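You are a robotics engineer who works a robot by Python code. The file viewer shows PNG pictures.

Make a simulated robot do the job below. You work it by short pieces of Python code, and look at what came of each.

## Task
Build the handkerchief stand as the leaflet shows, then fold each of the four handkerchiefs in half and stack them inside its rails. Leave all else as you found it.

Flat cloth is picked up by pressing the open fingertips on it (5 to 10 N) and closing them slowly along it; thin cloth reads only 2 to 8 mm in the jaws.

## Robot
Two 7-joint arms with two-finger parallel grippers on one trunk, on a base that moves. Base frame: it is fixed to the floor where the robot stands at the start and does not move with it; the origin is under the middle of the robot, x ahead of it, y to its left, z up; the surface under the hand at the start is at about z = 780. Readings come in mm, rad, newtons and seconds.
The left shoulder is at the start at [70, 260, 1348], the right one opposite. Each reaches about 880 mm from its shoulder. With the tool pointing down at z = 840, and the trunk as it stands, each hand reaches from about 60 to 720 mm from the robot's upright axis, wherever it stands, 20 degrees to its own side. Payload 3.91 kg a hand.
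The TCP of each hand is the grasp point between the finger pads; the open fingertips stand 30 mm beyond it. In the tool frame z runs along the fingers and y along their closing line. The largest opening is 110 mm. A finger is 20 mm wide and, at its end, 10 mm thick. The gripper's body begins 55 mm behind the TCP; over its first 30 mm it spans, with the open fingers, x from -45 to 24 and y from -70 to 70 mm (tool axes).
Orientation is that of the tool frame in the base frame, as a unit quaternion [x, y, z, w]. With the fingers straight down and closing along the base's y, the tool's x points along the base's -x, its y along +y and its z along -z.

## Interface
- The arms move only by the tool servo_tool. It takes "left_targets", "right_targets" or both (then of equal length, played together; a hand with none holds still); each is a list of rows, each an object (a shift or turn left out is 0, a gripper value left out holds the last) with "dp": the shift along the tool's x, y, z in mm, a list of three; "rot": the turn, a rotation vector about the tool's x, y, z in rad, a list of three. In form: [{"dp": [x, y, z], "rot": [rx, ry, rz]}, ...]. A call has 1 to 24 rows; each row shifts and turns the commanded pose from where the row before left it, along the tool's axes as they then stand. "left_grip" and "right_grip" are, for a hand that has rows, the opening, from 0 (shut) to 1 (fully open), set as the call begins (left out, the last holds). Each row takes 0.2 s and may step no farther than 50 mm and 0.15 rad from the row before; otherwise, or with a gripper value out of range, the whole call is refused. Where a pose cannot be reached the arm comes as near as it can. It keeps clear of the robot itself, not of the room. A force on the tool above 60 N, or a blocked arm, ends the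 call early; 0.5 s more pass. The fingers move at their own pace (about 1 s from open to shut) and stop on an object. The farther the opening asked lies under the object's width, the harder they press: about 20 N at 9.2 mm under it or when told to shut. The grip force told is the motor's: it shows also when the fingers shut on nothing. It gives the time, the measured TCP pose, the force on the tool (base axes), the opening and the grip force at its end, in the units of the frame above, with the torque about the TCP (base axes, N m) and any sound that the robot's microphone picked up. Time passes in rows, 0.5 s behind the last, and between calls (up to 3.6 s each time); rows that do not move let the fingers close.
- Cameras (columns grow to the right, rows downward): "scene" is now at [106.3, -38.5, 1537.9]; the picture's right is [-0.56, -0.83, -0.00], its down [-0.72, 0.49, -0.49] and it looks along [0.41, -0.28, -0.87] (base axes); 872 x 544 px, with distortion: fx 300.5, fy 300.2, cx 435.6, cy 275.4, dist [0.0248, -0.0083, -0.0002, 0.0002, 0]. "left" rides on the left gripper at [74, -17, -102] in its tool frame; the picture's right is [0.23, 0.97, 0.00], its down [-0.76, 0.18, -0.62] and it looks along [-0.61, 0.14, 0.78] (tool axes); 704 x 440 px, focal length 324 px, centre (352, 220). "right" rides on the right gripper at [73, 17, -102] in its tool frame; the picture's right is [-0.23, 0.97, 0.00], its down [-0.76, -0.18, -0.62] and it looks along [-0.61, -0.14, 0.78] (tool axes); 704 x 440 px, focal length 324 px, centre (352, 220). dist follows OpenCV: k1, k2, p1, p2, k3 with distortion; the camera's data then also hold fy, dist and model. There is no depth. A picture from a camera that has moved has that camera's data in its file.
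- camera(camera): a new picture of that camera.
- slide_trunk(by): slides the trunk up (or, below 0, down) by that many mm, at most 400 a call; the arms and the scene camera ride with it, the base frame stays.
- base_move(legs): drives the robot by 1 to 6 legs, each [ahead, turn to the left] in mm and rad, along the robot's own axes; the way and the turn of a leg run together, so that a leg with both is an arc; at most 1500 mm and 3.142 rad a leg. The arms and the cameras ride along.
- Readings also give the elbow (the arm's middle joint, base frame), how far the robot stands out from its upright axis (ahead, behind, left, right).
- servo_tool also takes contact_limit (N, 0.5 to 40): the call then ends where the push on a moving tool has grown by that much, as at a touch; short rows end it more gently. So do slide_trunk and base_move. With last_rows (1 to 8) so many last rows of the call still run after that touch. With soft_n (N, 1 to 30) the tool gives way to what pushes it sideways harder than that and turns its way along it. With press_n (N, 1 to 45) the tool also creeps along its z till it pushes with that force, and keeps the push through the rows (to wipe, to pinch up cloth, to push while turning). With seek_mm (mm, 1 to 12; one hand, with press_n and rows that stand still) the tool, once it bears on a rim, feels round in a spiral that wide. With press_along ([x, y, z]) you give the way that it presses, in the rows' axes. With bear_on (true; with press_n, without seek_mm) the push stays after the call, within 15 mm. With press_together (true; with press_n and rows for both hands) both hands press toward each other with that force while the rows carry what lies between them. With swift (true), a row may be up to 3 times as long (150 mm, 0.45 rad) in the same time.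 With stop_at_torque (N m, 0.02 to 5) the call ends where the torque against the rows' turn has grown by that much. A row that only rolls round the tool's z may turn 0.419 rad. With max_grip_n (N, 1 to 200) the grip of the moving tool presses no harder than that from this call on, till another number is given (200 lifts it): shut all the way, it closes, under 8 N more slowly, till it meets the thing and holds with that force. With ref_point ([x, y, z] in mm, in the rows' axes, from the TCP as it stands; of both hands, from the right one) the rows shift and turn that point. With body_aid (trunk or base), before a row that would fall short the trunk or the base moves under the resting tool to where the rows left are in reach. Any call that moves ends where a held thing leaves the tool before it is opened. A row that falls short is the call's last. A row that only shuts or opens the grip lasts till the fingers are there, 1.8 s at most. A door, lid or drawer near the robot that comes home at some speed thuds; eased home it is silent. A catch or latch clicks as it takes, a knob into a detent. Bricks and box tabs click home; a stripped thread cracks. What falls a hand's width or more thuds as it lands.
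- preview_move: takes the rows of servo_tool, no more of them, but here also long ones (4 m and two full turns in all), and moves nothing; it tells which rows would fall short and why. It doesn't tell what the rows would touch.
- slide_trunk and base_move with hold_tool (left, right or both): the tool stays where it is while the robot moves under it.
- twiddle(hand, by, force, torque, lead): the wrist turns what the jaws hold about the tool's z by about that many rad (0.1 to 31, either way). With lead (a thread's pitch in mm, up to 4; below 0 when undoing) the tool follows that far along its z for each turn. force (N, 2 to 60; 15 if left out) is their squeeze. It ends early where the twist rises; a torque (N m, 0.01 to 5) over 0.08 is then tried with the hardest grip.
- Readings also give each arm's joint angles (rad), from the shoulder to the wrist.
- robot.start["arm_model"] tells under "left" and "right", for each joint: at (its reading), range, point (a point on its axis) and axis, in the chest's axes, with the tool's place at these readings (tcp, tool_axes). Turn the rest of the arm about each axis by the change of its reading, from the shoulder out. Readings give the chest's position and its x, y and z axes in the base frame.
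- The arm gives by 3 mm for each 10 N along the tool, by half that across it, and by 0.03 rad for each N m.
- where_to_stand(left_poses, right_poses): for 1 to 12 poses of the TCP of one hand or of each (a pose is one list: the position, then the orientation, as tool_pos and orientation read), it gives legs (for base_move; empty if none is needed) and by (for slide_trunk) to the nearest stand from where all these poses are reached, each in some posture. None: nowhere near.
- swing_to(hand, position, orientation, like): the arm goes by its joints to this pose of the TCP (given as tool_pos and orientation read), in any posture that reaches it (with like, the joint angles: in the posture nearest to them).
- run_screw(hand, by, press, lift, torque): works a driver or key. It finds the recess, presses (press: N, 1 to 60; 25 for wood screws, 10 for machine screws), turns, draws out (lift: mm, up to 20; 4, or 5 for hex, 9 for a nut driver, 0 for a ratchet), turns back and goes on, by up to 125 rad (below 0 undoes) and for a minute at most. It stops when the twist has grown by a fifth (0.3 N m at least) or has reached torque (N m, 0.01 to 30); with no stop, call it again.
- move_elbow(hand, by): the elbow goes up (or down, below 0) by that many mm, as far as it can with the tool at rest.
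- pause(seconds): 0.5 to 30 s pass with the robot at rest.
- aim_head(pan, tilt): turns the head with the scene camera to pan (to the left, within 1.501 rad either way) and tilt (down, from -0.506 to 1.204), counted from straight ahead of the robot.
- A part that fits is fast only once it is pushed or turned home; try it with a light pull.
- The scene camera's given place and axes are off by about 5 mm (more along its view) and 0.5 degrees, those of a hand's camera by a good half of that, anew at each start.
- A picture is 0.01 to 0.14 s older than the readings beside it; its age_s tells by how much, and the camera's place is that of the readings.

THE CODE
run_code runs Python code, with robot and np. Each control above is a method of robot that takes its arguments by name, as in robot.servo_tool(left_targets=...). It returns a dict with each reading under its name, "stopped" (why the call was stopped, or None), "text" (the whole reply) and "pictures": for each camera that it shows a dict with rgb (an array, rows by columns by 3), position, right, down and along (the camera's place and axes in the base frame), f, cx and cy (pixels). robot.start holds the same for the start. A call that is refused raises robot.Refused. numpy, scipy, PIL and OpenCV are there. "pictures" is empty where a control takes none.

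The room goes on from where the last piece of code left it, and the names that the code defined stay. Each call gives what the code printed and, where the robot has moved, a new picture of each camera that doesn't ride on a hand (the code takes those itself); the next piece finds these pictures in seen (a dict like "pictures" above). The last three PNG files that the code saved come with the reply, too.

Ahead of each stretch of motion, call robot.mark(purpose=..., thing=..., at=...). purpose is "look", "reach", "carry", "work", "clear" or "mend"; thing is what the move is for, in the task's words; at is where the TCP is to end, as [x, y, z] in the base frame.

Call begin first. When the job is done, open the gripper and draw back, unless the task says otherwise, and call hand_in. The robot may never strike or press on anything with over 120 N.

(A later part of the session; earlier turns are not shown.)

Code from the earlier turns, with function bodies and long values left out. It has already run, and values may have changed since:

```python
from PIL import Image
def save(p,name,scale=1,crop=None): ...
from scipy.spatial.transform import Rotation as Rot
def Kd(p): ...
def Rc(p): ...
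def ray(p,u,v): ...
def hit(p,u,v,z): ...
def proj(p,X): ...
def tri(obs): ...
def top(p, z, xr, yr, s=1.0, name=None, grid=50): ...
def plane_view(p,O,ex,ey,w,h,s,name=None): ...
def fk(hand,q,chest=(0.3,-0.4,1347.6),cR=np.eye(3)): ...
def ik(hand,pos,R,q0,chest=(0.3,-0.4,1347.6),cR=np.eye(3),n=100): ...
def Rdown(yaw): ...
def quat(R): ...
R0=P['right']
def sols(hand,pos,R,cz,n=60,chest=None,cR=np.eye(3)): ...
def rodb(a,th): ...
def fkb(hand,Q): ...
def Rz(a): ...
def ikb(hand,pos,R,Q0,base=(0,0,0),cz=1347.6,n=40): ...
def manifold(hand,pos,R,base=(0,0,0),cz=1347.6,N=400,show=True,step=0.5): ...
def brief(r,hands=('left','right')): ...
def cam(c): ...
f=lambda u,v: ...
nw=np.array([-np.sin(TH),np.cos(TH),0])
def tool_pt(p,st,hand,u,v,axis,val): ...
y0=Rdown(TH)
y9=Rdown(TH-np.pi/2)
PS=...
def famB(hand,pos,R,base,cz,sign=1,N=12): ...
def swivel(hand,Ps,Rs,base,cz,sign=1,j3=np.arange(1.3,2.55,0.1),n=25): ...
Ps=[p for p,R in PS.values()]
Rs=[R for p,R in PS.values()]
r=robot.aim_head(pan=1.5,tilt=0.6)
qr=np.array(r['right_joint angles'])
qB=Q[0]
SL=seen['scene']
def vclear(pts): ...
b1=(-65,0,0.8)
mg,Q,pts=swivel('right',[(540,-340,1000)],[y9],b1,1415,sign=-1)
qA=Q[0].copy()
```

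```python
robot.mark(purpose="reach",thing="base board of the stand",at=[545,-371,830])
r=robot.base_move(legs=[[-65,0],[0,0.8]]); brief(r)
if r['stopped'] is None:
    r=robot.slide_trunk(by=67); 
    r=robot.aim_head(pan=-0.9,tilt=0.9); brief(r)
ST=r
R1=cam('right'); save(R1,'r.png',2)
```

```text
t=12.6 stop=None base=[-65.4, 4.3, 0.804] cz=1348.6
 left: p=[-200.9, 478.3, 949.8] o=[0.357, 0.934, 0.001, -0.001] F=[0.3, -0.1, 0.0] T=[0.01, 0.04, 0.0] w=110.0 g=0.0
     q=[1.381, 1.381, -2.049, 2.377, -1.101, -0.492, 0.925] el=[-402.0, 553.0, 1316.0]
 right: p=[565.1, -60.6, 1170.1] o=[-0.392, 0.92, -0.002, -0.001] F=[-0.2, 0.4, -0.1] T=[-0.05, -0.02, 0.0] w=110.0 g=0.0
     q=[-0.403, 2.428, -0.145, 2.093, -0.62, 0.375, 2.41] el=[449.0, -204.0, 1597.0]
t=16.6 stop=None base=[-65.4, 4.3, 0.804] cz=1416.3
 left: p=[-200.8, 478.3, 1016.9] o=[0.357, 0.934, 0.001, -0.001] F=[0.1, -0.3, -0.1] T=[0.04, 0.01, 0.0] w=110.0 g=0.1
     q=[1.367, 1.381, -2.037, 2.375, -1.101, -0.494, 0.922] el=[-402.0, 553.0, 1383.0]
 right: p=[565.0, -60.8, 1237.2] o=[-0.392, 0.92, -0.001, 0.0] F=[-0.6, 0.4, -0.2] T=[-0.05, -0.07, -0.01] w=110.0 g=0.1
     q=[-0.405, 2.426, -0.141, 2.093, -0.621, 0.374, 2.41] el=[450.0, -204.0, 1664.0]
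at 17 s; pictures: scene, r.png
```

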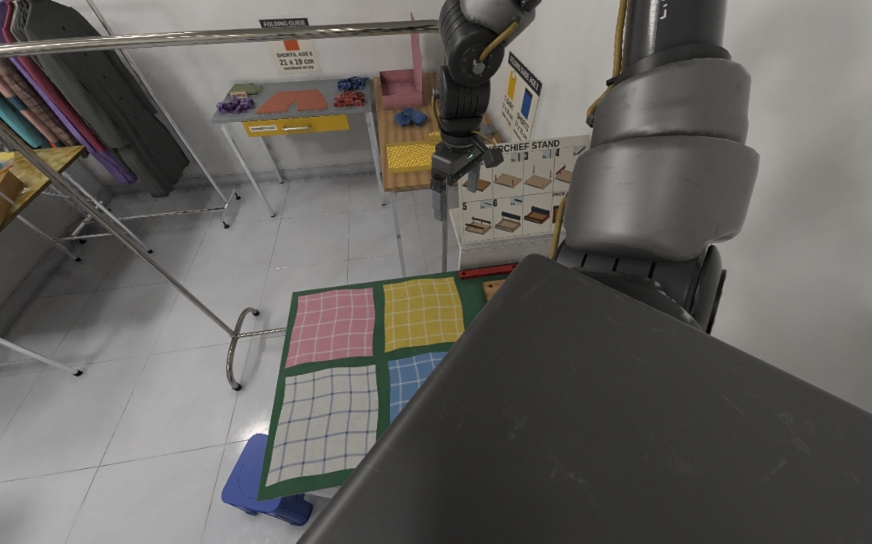

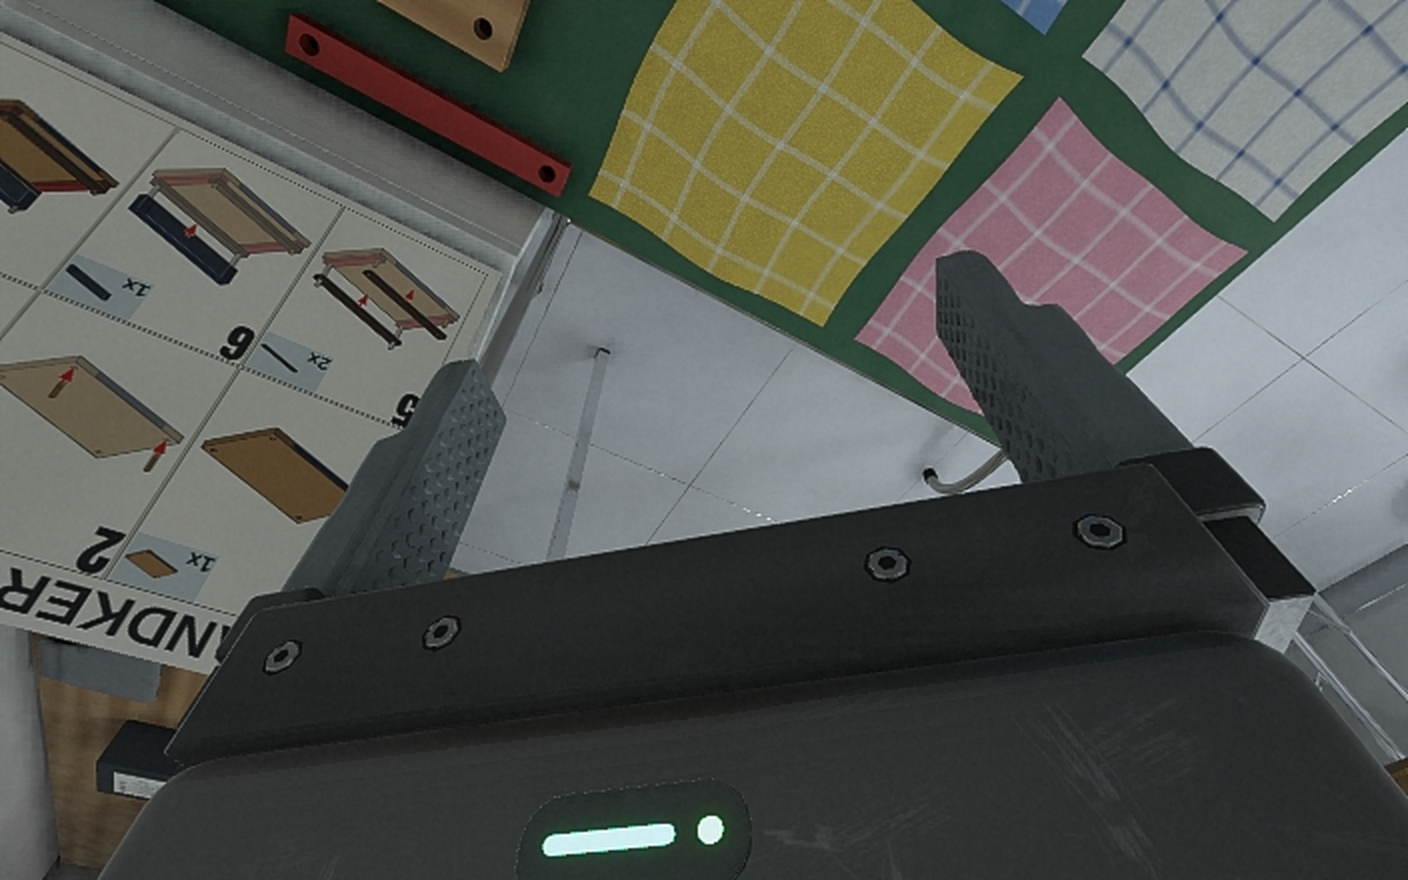

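```python
Image.fromarray(np.clip(R1['rgb'].astype(float)*1.6,0,255).astype(np.uint8)).crop((0,20,280,340)).rotate(180).resize((1120,1280),Image.LANCZOS).save('a.png')
B1=(-65.4,4.3,0.804)
tp=(495,-371,1020)
mg,Q,pts=swivel('right',[tp],[y0],B1,1416,sign=-1,j3=np.array([-0.0+1.7])); print(mg,Q,pts[0,3])
qA=Q[0].copy(); qr=np.array(ST['right_joint angles'])
print(max(fk('right',qr+(qA-qr)*s,(-65,4,1416),Rz(0.804))[0][0] for s in np.linspace(0,1,11)))
ST=robot.swing_to(hand='right',position=list(tp),orientation=quat(y0),like=qA.tolist()); brief(ST,['right'])
R2=cam('right'); ST2=ST; save(R2,'r.png',2)
top(R2,798,(400,780),(-640,-80),2.4,'t.png');
```

```text
[0.63327873] [[ 0.60959707  1.90704613 -1.7         1.87999127 -0.48727495  0.00199635  2.26182087]] [ 394.14603103 -422.41397788 1492.50401088]
601.0522983643767
t=19.6 stop=None base=[-65.4, 4.3, 0.804] cz=1416.6
 right: p=[494.7, -371.3, 1019.9] o=[-0.033, 0.999, 0.002, 0.002] F=[-0.2, 0.0, 0.4] T=[-0.01, -0.03, 0.0] w=110.0 g=0.1
     q=[0.59, 1.906, -1.691, 1.894, -0.473, -0.007, 2.267] el=[397.0, -426.0, 1494.0]
at 20 s; pictures: scene, a.png, r.png, t.png
```

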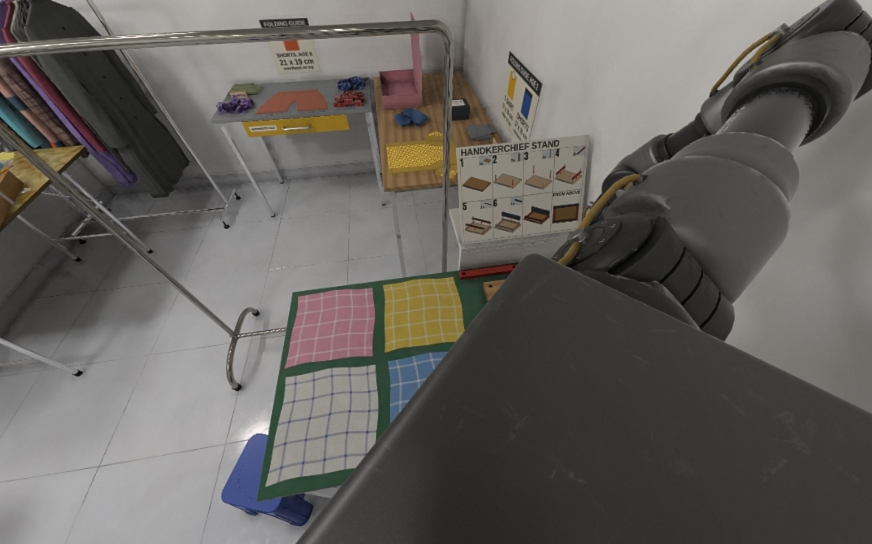

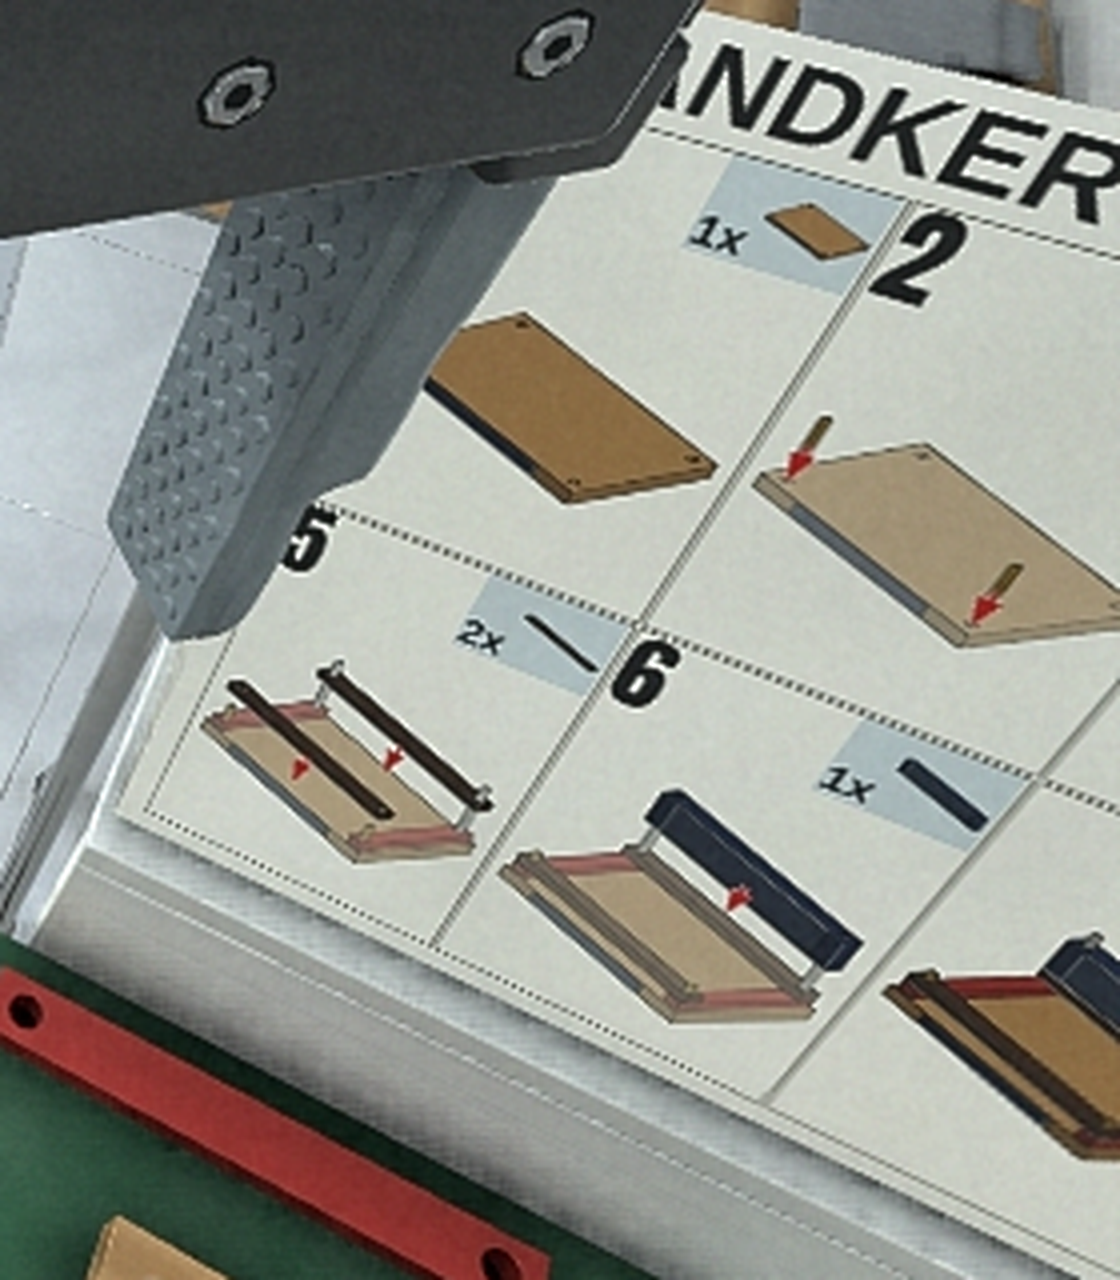

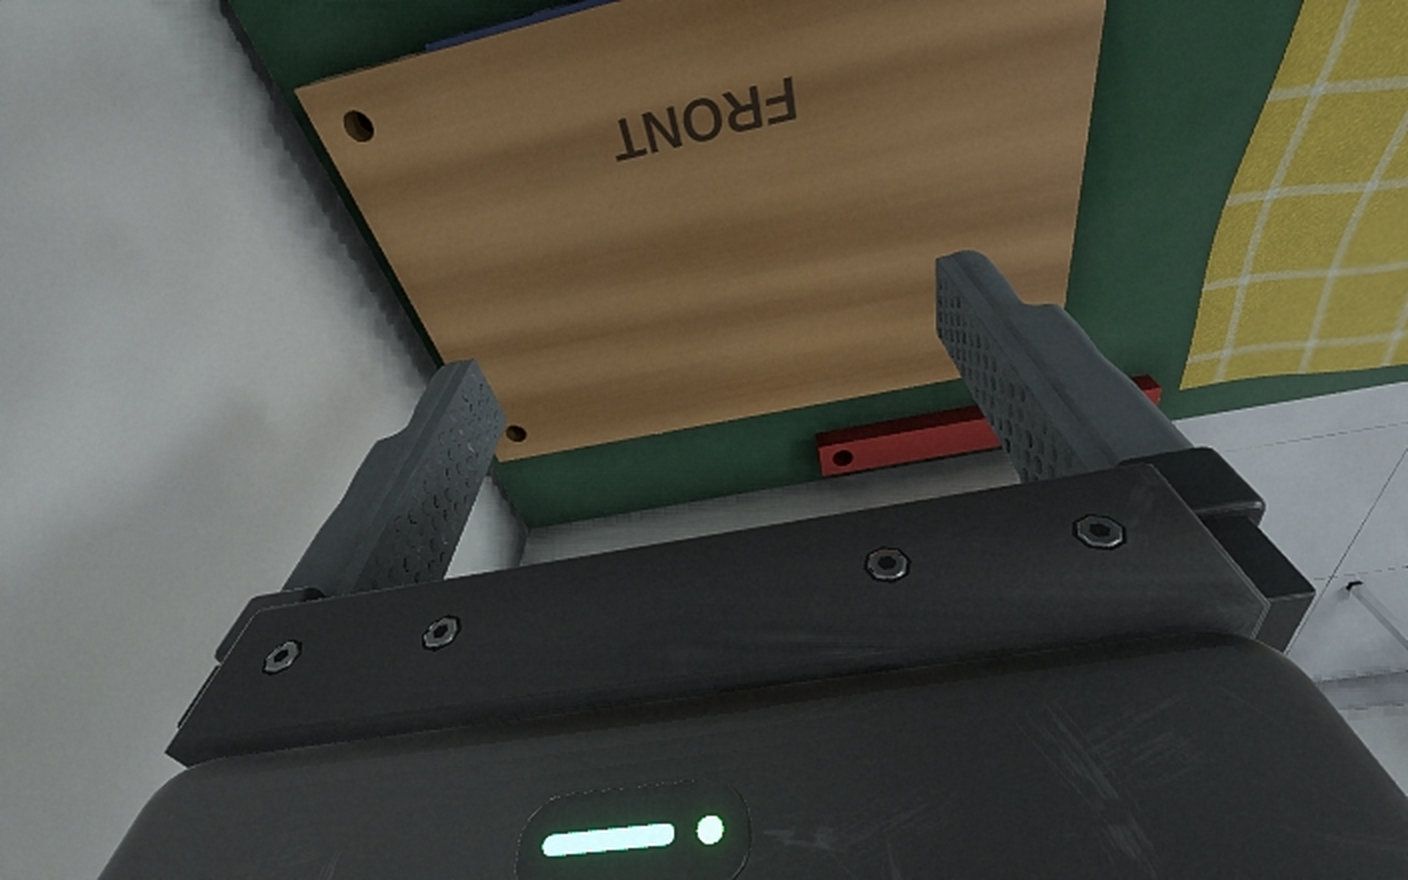

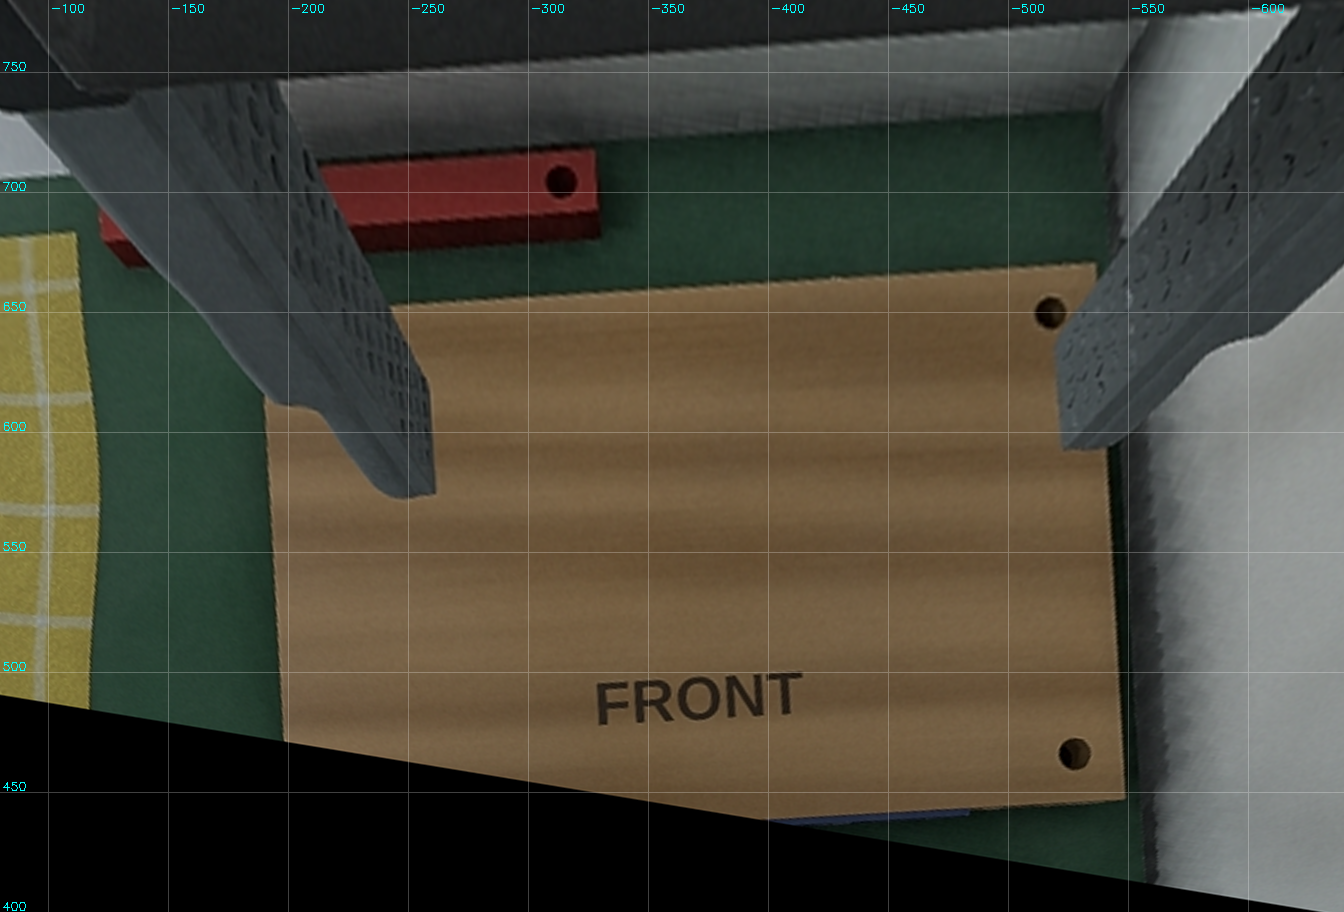

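```python
from scipy.spatial.transform import Slerp
from scipy.ndimage import gaussian_filter1d
def pose(hand,st=None):
    st=st or ST
    return np.array(st[hand+'_tool_pos'],float),Rot.from_quat(st[hand+'_orientation']).as_matrix()
def dense(p0,R0,wps,blend=15,step=45,rstep=0.135):
    # polyline in pose space, corners rounded; returns cost-parametrised samples
    Pp=[np.array(p0,float)];Rr=[R0]
    for p,R in wps:
        Pp.append(np.array(p,float)); Rr.append(Rr[-1] if R is None else R)
    X=[Pp[0]];RR=[Rot.from_matrix(Rr[0])]
    for a in range(len(Pp)-1):
        ang=np.linalg.norm(Rot.from_matrix(Rr[a].T@Rr[a+1]).as_rotvec())
        n=max(2,int(np.ceil(max(np.linalg.norm(Pp[a+1]-Pp[a]),ang/rstep*step))))
        t=np.arange(1,n+1)/n
        X+=list(Pp[a]+t[:,None]*(Pp[a+1]-Pp[a])); sl=Slerp([0,1],Rot.from_matrix([Rr[a],Rr[a+1]]))(t); RR+=[sl[i] for i in range(n)]
    X=np.array(X); q=np.array([r_.as_quat() for r_ in RR])
    for i in range(1,len(q)):
        if q[i]@q[i-1]<0:q[i]*=-1
    if blend and len(wps)>1:
        k=min(4*int(blend),len(X)-1)
        def sm(Y):
            Z=np.r_[2*Y[0]-Y[k:0:-1],Y,2*Y[-1]-Y[-2:-k-2:-1]]
            Z=gaussian_filter1d(Z,blend,axis=0,mode='nearest')[k:k+len(Y)]
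            Z[0]=Y[0];Z[-1]=Y[-1];return Z
        X=sm(X);q=sm(q)
    return X,Rot.from_quat(q)
def sample(X,RR,n,ease=True):
    t=np.linspace(0,1,n+1)
    if ease and n>=4:
        v=np.ones(n);v[0]=0.6;v[-1]=0.45;v[-2]=0.85; t=np.r_[0,np.cumsum(v)]/v.sum()
    idx=t*(len(X)-1)
    Pn=np.array([np.interp(idx,np.arange(len(X)),X[:,k]) for k in range(3)]).T
    return Pn,Slerp(np.arange(len(X)),RR)(np.clip(idx,0,len(X)-1)).as_matrix()
def torows(Pn,Rn):
    return [{'dp':(Rn[i].T@(Pn[i+1]-Pn[i])).tolist(),'rot':Rot.from_matrix(Rn[i].T@Rn[i+1]).as_rotvec().tolist()} for i in range(len(Pn)-1)]
def okrows(rows,step): return all(np.linalg.norm(r_['dp'])<=step+1e-6 and np.linalg.norm(r_['rot'])<=0.145 for r_ in rows)
def mkrows(hand,wps,step=45,blend=15,n=None,start=None):
    p0,R0=start or pose(hand)
    X,RR=dense(p0,R0,wps,blend)
    if n: return torows(*sample(X,RR,n))
    for n in range(1,200):
        rows=torows(*sample(X,RR,n))
        if okrows(rows,step): return rows
def go(hand,wps,grip=None,step=45,blend=15,hold=0,show=True,check=True,**kw):
    global ST
    rows=mkrows(hand,wps,step,blend)+[{'dp':[0,0,0]}]*hold
    if check:
        pv=robot.preview_move(**{hand+'_targets':rows[:24]})
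        if 'short' in pv['text'] and 'would fall short' in pv['text']: print('PREVIEW',pv['text']); raise RuntimeError('short')
    for i in range(0,len(rows),24):
        a={hand+'_targets':rows[i:i+24]}
        if grip is not None:a[hand+'_grip']=grip
        ST=robot.servo_tool(**a,**kw)
        if ST['stopped']: break
    if show: brief(ST,[hand])
    return ST
print(robot.preview_move(right_targets=[{'dp':[0,0,20]}])['text'])
for nm,(u,v) in {'FR':(358,126),'BR':(516,433),'cFR':(296,90),'cBR':(497,462),'edgeL':(1105,5),'edgeL2':(1067,300)}.items(): print(nm,hit(R2,u/2,v/2,798).round(1))
TH=0.057; nw=np.array([-np.sin(TH),np.cos(TH),0]); uw=np.array([np.cos(TH),np.sin(TH),0]); y0=Rdown(TH)
C0=np.array([548.5,-368,0])
go('right',[(C0+[0,0,870],y0),(C0+[0,0,836],y0)])
R3=cam('right'); ST3=ST
go('right',[(C0+[0,0,820],y0)],step=3,contact_limit=4)
```

```text
every row is in reach
FR [ 466.2 -527.6  798. ]
BR [ 649.9 -517.1  798. ]
cFR [ 447.9 -547.5  798. ]
cBR [ 671.1 -537.7  798. ]
edgeL [ 473.4 -197.9  798. ]
edgeL2 [ 611.  -188.7  798. ]
t=21.3 stop=None base=[-65.4, 4.3, 0.804] cz=1416.6
 right: p=[547.4, -369.7, 835.3] o=[-0.029, 1.0, -0.001, -0.001] F=[-0.1, 0.3, 0.3] T=[-0.04, 0.0, 0.01] w=110.0 g=0.0
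     q=[0.452, 1.381, -1.812, 1.257, -0.22, 0.136, 2.334] el=[461.0, -357.0, 1323.0]
 right joints allow a turn about the tool's z of: [0.698, -5.411]
t=22.4 stop=stopped in row 3 (right hand): the force on the tool changed by as much as was asked; the commanded pose now lies on the row's line, as far along as the tool got base=[-65.4, 4.3, 0.804] cz=1416.5
 right: p=[548.0, -368.9, 834.4] o=[-0.03, 1.0, -0.001, 0.0] F=[0.0, 0.3, 0.2] T=[-0.06, -0.01, 0.01] w=110.0 g=0.0
     q=[0.45, 1.379, -1.808, 1.257, -0.222, 0.133, 2.332] el=[461.0, -357.0, 1322.0]
 right joints allow a turn about the tool's z of: [0.698, -5.411]
 stopped in row 3 (right hand): the force on the tool changed by as much as was asked; the commanded pose now lies on the row's line, as far along as the tool got
at 22 s; pictures: scene
```

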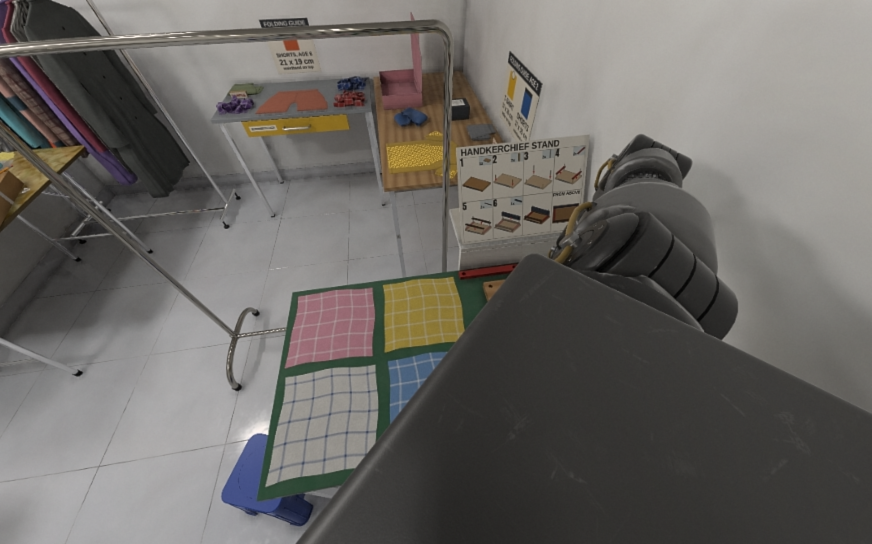

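```python
def brief(r,hands=('left','right')):
    s=f"t={r['time_s']} stop={r['stopped']} base={r['robot x, y, heading']} cz={r['chest position'][2]}"
    for h in hands:
        Rt=Rot.from_quat(r[h+'_orientation']).as_matrix()
        s+=f"\n {h}: p={r[h+'_tool_pos']} yaw={np.arctan2(-Rt[1,0],-Rt[0,0]):.3f} z={Rt[:,2].round(3)} F={r[h+'_ft_force']} T={r[h+'_wrist_torque']} w={r[h+'_width']} g={r[h+'_grip_force']}\n     q={r[h+'_joint angles']} el={r[h+'_elbow']}"
    known=set(robot.start.keys())
    for k in r:
        if k not in known and 'joints allow' not in k and not k.startswith('stopped in'): s+=f"\n {k}: {r[k]}"
    print(s)
R4=cam('right'); ST4=ST
robot.mark(purpose="work",thing="base board of the stand, drawn off the wall",at=(C0+nw*44+[0,0,833]).tolist())
p,R=pose('right')
d=R.T@nw
ST=robot.servo_tool(right_targets=[{'dp':[0,0,0]}]*4+[{'dp':(d*4).tolist()}]*5,press_n=22); brief(ST,['right'])
R5=cam('right'); ST5=ST
a=top(R4,803,(470,700),(-560,-160),2.5); b=top(R5,803,(470,700),(-560,-160),2.5)
Image.fromarray(np.vstack([a,b])).save('t.png')
```

```text
t=25.1 stop=stopped in row 9 (right hand): the force on the tool passed its limit at 78 N (the readings are from after the stop); the commanded pose is now the measured one base=[-65.3, 4.4, 0.804] cz=1416.4
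 right: p=[549.1, -352.9, 834.4] yaw=0.060 z=[ 0.    -0.002 -1.   ] F=[0.2, 0.1, 2.3] T=[0.0, 0.02, -0.01] w=109.6 g=0.1
     q=[0.469, 1.377, -1.785, 1.286, -0.262, 0.099, 2.332] el=[463.0, -354.0, 1322.0]
 stops so far: 1, the hardest at 78 N
at 25 s; hardest force stop 78 N; pictures: scene, t.png
```

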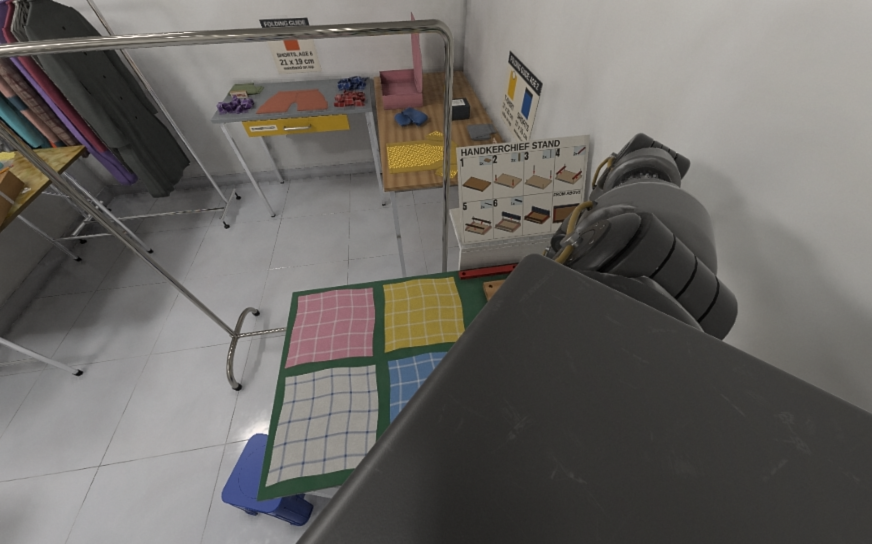

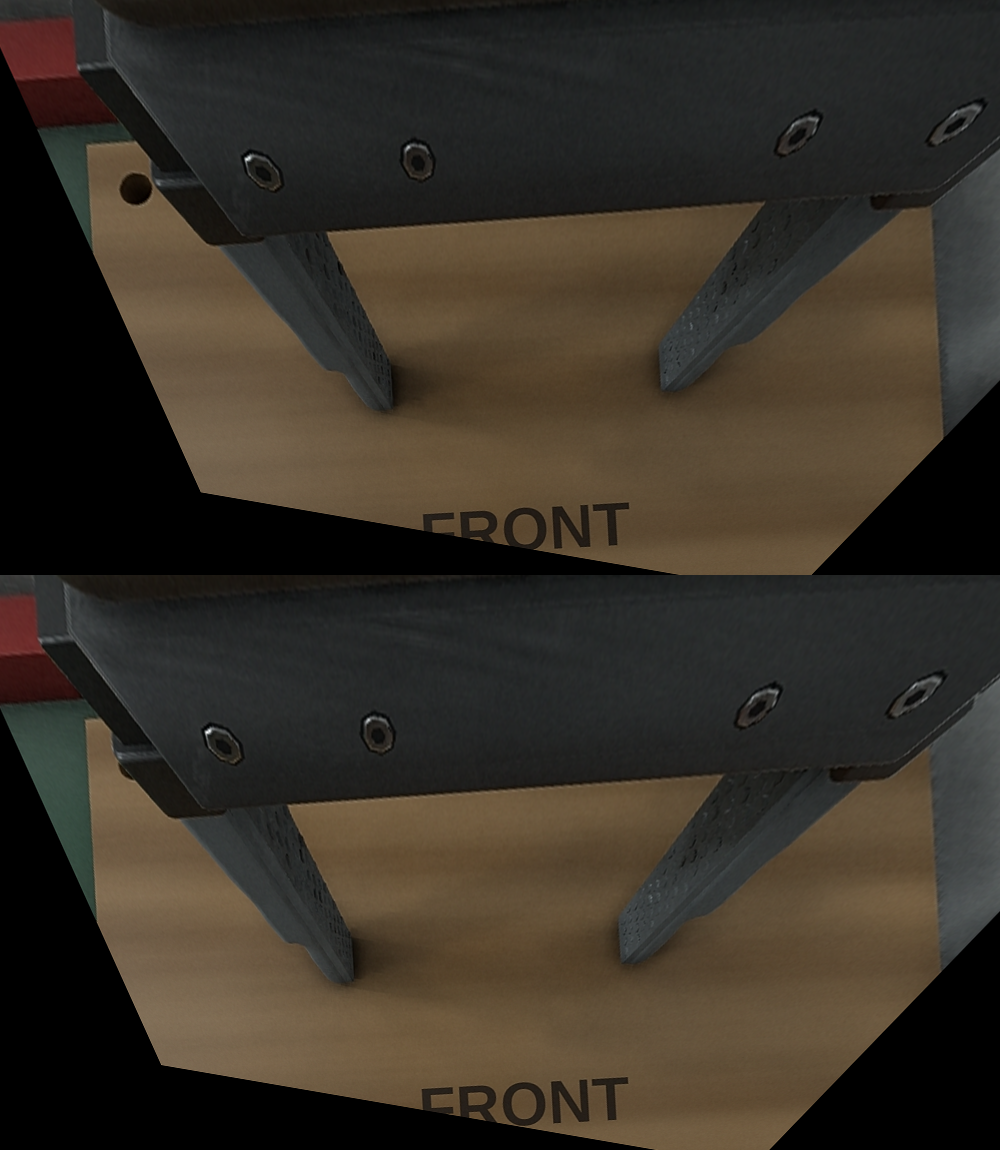

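```python
def wallimg(p,v,u0=330,u1=800,z0=790,z1=1150,s=1.0):
    return plane_view(p,uw*u0+nw*v+[0,0,z1],uw,[0,0,-1],u1-u0,z1-z0,s)
def norm(im):
    g=im.astype(float).mean(2); m=g[g>50]; 
    return np.clip((g-np.median(m))*5+128,0,255).astype(np.uint8)
ims=[norm(wallimg(p,-600)) for p in [R0,R2,R3,R5]]
Image.fromarray(np.vstack([np.hstack(ims[:2]),np.hstack(ims[2:])])).resize((1410,1080)).save('a.png')
save(R3,'r.png',2)
```

```text
at 25 s; pictures: a.png, r.png
```

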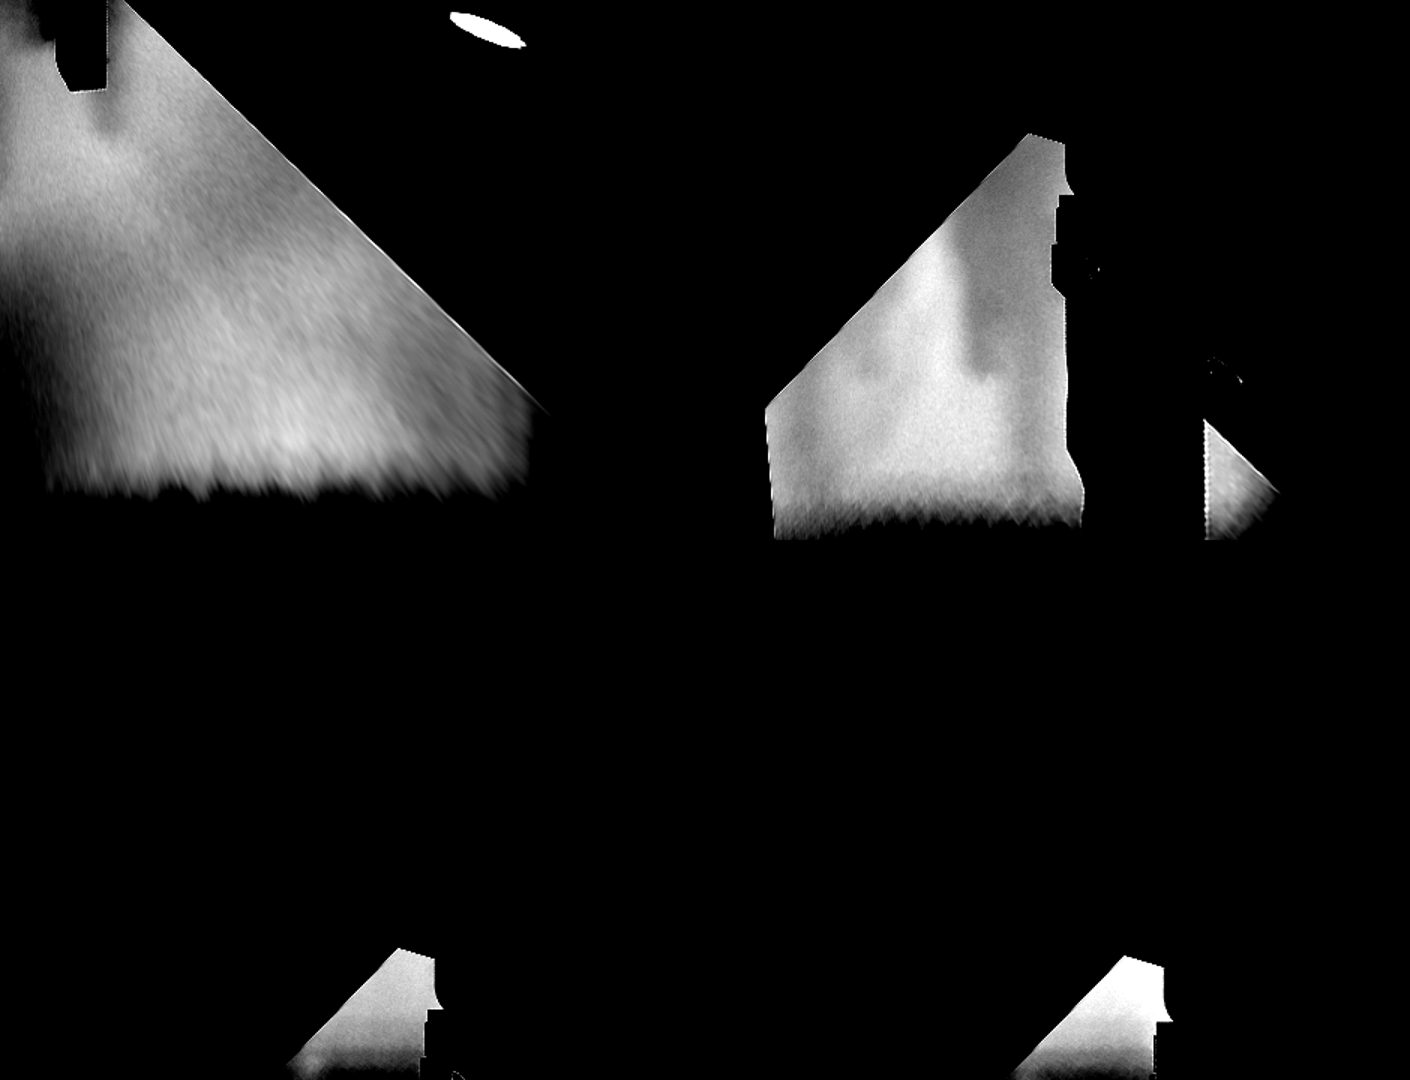

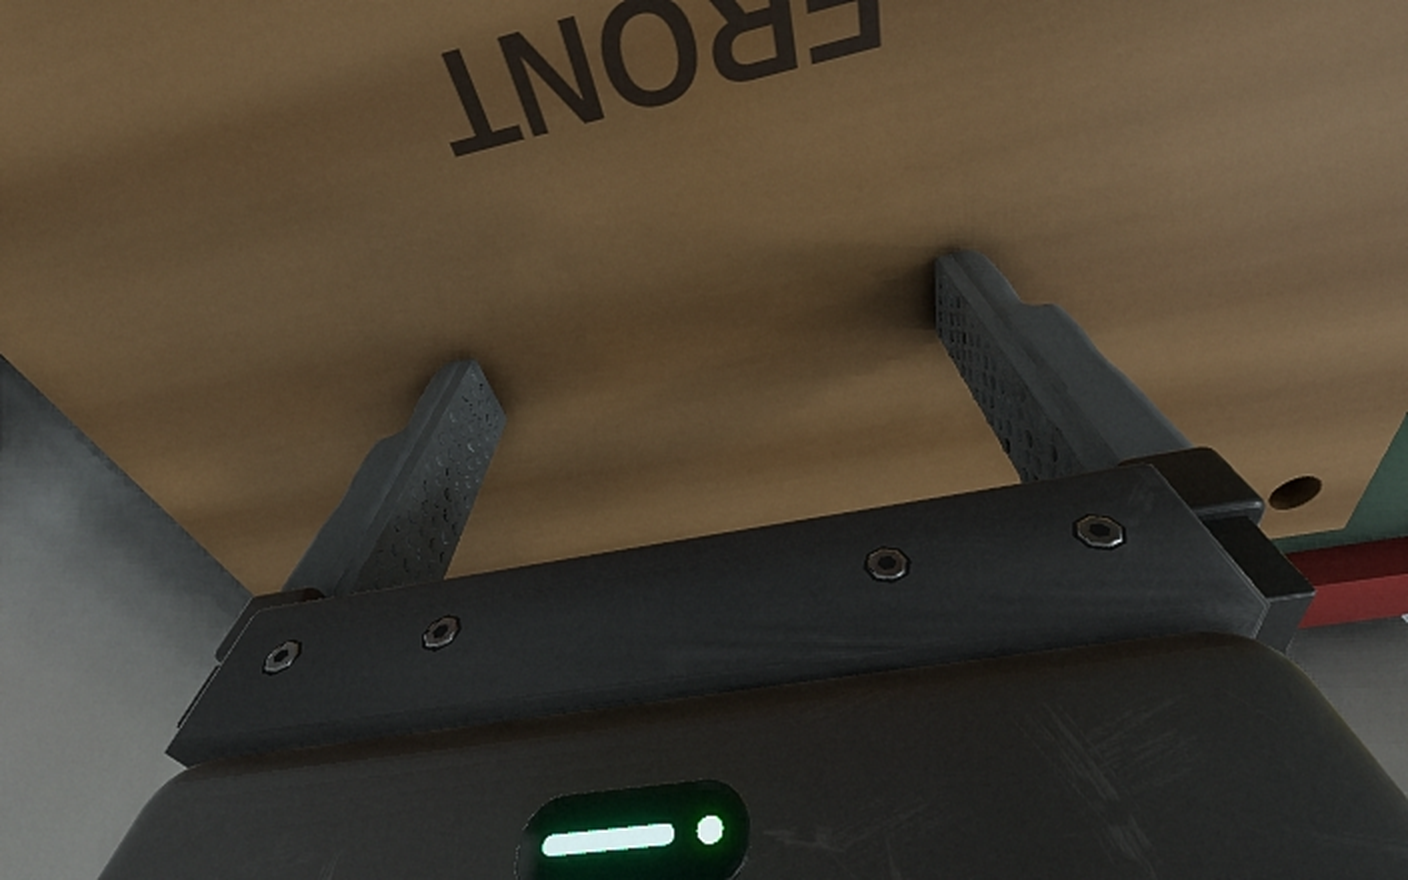

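```python
VIEWS={'R1':(R1,None),'R2':(R2,ST2),'R3':(R3,ST3),'R4':(R4,ST4),'R5':(R5,ST5)}
def snap(name,hand='right'):
    p=cam(hand); VIEWS[name]=(p,ST); return p
robot.mark(purpose="reach",thing="first brass pin",at=[206,-165,845])
go('right',[((549,-353,870),y0),((520,-330,1010),Rdown(TH+1.6))],grip=0.36)
snap('A1')
go('right',[((450,-290,1010),Rdown(TH+3.1))])
snap('A2')
save(VIEWS['A1'][0],'a.png',2);save(VIEWS['A2'][0],'b.png',2)
```

```text
t=28.1 stop=None base=[-65.4, 4.3, 0.804] cz=1415.8
 right: p=[519.4, -330.1, 1009.4] yaw=1.657 z=[ 0.003 -0.006 -1.   ] F=[-0.4, 0.3, 0.0] T=[-0.04, -0.04, 0.0] w=39.9 g=0.0
     q=[0.592, 1.82, -1.557, 1.878, -0.607, -0.049, 0.752] el=[417.0, -415.0, 1469.0]
 stops so far: 1, the hardest at 78 N
t=30.9 stop=None base=[-65.4, 4.3, 0.804] cz=1416.7
 right: p=[449.8, -290.7, 1010.3] yaw=-3.130 z=[-0.008 -0.    -1.   ] F=[0.0, 0.1, -0.1] T=[-0.03, 0.01, 0.01] w=39.9 g=0.0
     q=[0.49, 1.831, -1.548, 2.138, -0.538, -0.257, -0.618] el=[419.0, -412.0, 1476.0]
 stops so far: 1, the hardest at 78 N
at 31 s; pictures: scene, a.png, b.png
```

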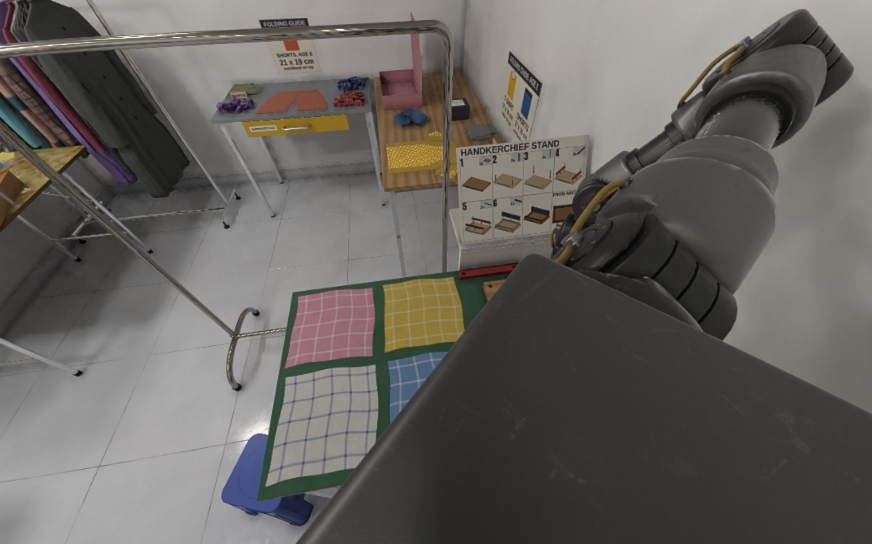

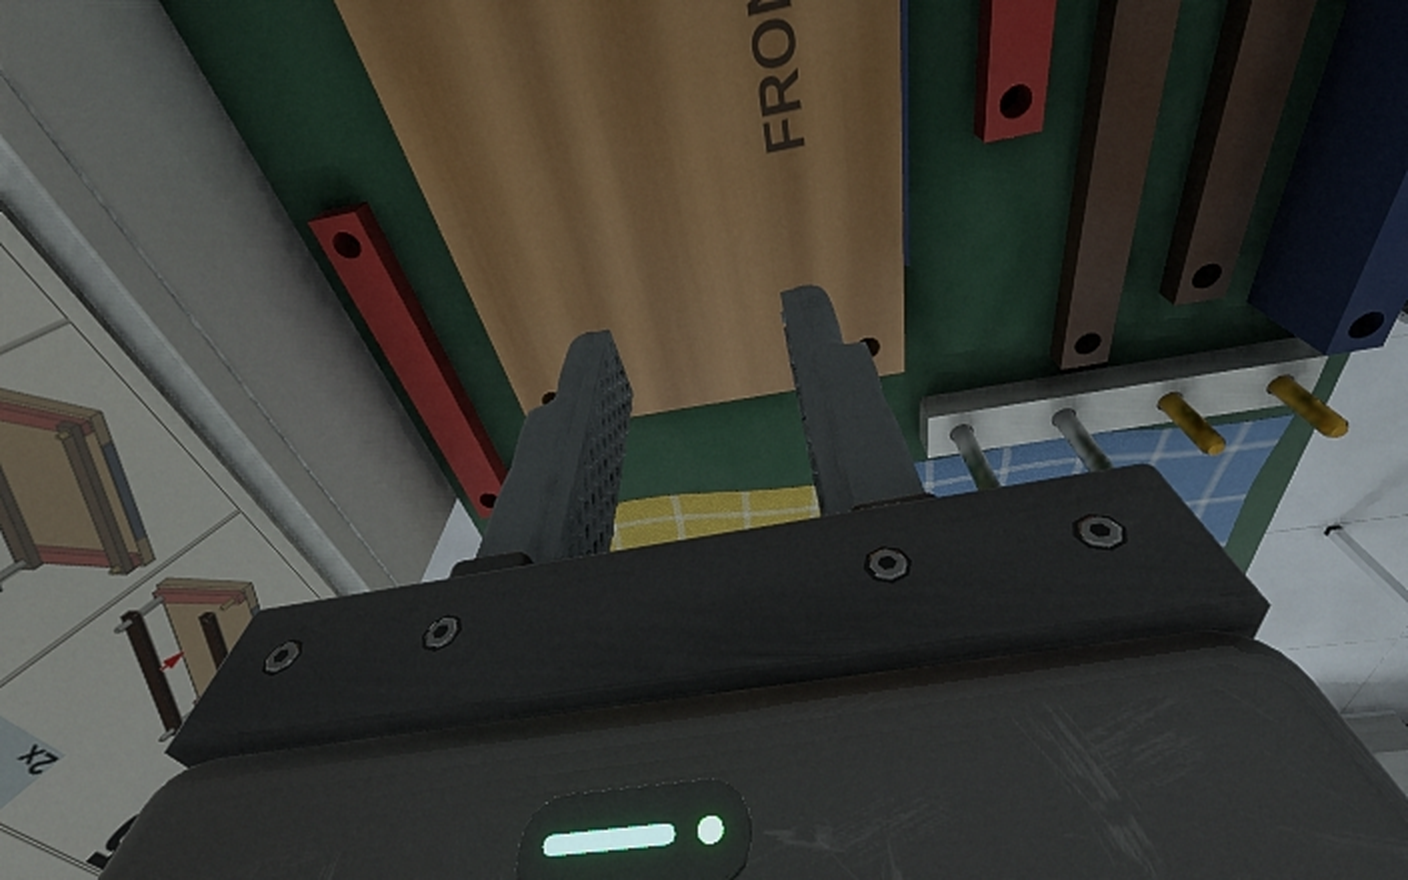

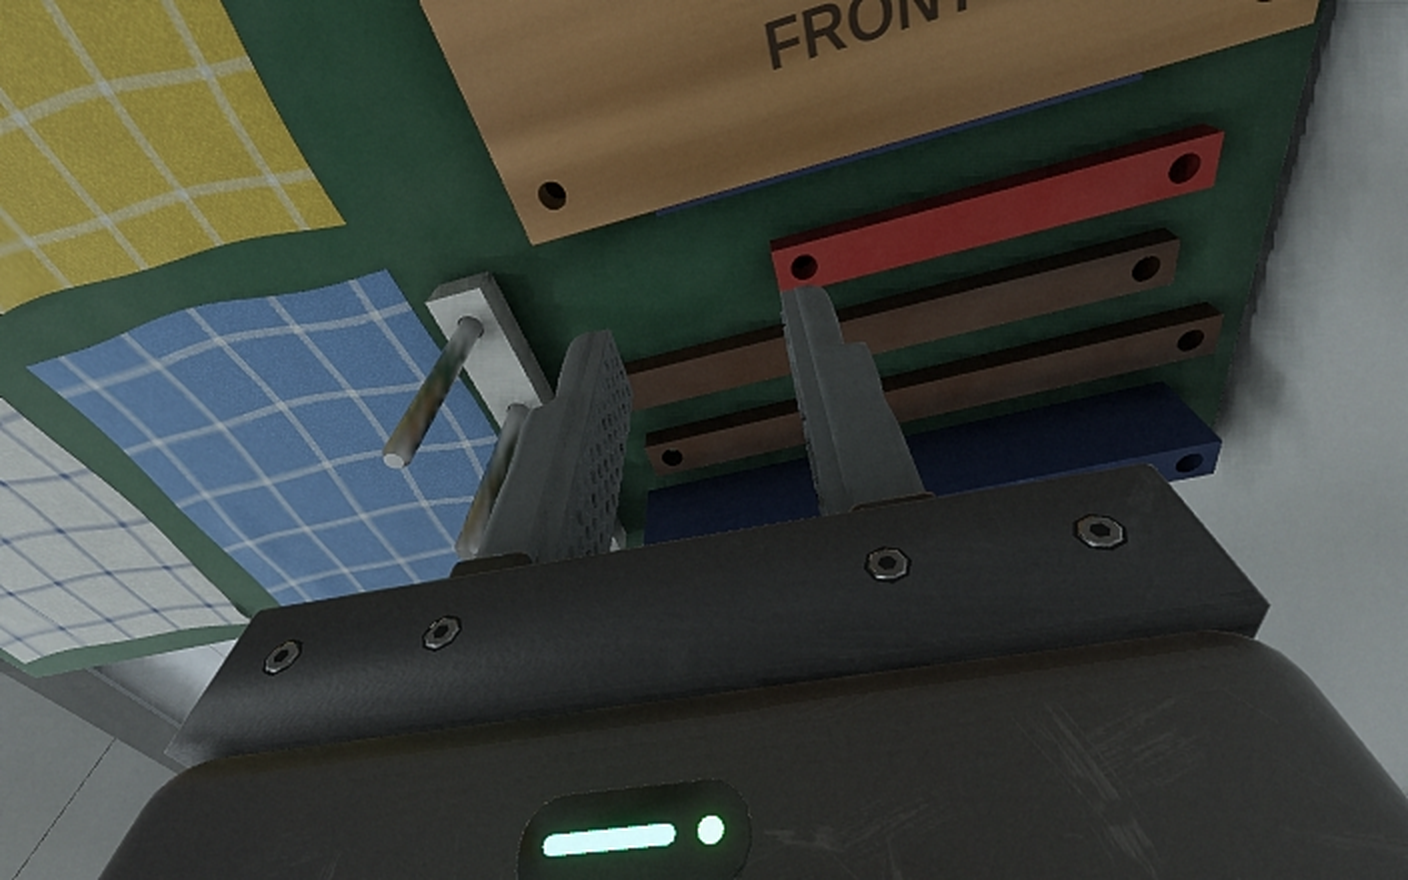

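```python
from scipy.optimize import least_squares
from scipy.ndimage import map_coordinates
def circ(p,uv,z,r0=6.8,dark=True,dbg=None):
    # fit a circle (plane z) to the rim of a dark hole; returns pixel of centre, radius, rms, centre
    g=np.asarray(p['rgb']).astype(float)@[0.6,0.3,0.1] if np.asarray(p['rgb']).ndim==3 else p['rgb']
    g=np.asarray(p['rgb']).astype(float).max(2)
    c=hit(p,uv[0],uv[1],z)
    for it in range(3):
        an=np.linspace(0,2*np.pi,48,endpoint=False); rr=np.arange(r0-3.5,r0+3.5,0.1)
        X=c+np.stack([np.cos(an)[:,None]*rr,np.sin(an)[:,None]*rr,np.zeros((48,len(rr)))],2)
        q=proj(p,X.reshape(-1,3))-0.5
        I=map_coordinates(g,[q[:,1],q[:,0]],order=1,mode='nearest').reshape(48,-1)
        I=gaussian_filter1d(I,2,axis=1)
        pts=[]
        for k in range(48):
            lo=I[k,:15].mean();hi=I[k,-15:].mean()
            if hi-lo<6: continue
            j=np.where(I[k]<(lo+hi)/2)[0]
            if len(j)==0 or j[-1]>=len(rr)-1: continue
            j=j[-1]; t=((lo+hi)/2-I[k,j])/(I[k,j+1]-I[k,j]+1e-9)
            pts.append(c[:2]+(rr[j]+0.1*t)*np.array([np.cos(an[k]),np.sin(an[k])]))
        pts=np.array(pts)
        s=least_squares(lambda a:np.linalg.norm(pts-a[:2],axis=1)-a[2],[c[0],c[1],r0],loss='soft_l1',f_scale=0.2)
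        c=np.array([s.x[0],s.x[1],z])
    return proj(p,c)[0],s.x[2],np.sqrt(np.mean(s.fun**2)),c
Z={'b':804,'r':800,'u':845}
raw=[('R1','frR',309,44,'r'),('R1','frL',547,173,'r'),('R1','BL',484,28,'b'),('R2','FR',358,126,'b'),('R2','BR',516,433,'b'),('R2','frR',842,457,'r'),('R3','BL',1295,492,'b'),
('A1','frR',346,244,'r'),('A1','r1L',1016,100,'r'),('A1','b1L',1087,343,'r'),('A1','b2L',1207,275,'r'),('A1','uL',1367,325,'u'),
('A2','FL',552,195,'b'),('A2','r1L',804,266,'r'),('A2','r1R',1185,168,'r'),('A2','b1R',1146,268,'r'),('A2','b2R',1190,340,'r'),('A2','b2L',671,457,'r'),('A2','uR',1189,462,'u')]
OBS=[]
for vn,nm,u,v,zz in raw:
    q,rad,rms,c=circ(VIEWS[vn][0],(u/2,v/2),Z[zz]); OBS.append((vn,nm,q)); print(vn,nm,q.round(2),'r %.2f rms %.2f'%(rad,rms),c.round(1))
ims=[top(VIEWS[v][0],804,(465,525),(-430,-300),8) for v in ['R2','R3','A1','A2']]
Image.fromarray(np.vstack([np.hstack(ims[:2]),np.hstack(ims[2:])])).resize((1560,720)).save('a.png')
```

```text
R1 frR [154.62  22.56] r 6.62 rms 0.16 [ 711.5 -304.7  800. ]
R1 frL [273.52  87.11] r 6.45 rms 0.13 [ 700.8 -124.3  800. ]
R1 BL [241.43  14.56] r 6.36 rms 0.13 [ 633.4 -202.9  804. ]
R2 FR [179.27  63.37] r 6.45 rms 0.10 [ 465.6 -524.4  804. ]
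R2 BR [258.09 216.95] r 6.30 rms 0.14 [ 646.4 -514.3  804. ]
R2 frR [421.42 229.16] r 6.45 rms 0.14 [ 703.6 -313.4  800. ]
R3 BL [647.67 246.68] r 6.26 rms 0.40 [ 623.7 -215.   804. ]
A1 frR [173.56 122.82] r 6.60 rms 0.13 [ 701.8 -308.1  800. ]
A1 r1L [507.99  50.99] r 6.58 rms 0.07 [ 383.3 -327.5  800. ]
A1 b1L [543.88 171.93] r 6.58 rms 0.10 [ 326.1 -198.6  800. ]
A1 b2L [603.35 138.16] r 6.68 rms 0.11 [ 274.9 -231.   800. ]
A1 uL [683.14 162.72] r 6.72 rms 0.10 [ 228.3 -220.4  845. ]
A2 FL [276.14  98.01] r 6.42 rms 0.10 [ 439.8 -216.6  804. ]
A2 r1L [402.1  133.78] r 6.55 rms 0.09 [ 377.  -327.8  800. ]
A2 r1R [592.3   84.27] r 6.67 rms 0.07 [ 387.3 -505.7  800. ]
A2 b1R [573.05 134.49] r 6.66 rms 0.14 [ 338.5 -498.3  800. ]
A2 b2R [595.3  170.28] r 6.62 rms 0.10 [ 288.4 -530.9  800. ]
A2 b2L [336.15 228.92] r 6.51 rms 0.28 [ 267.9 -230.9  800. ]
A2 uR [594.68 231.59] r 6.70 rms 0.14 [ 239.8 -516.9  845. ]
at 31 s; pictures: a.png
```

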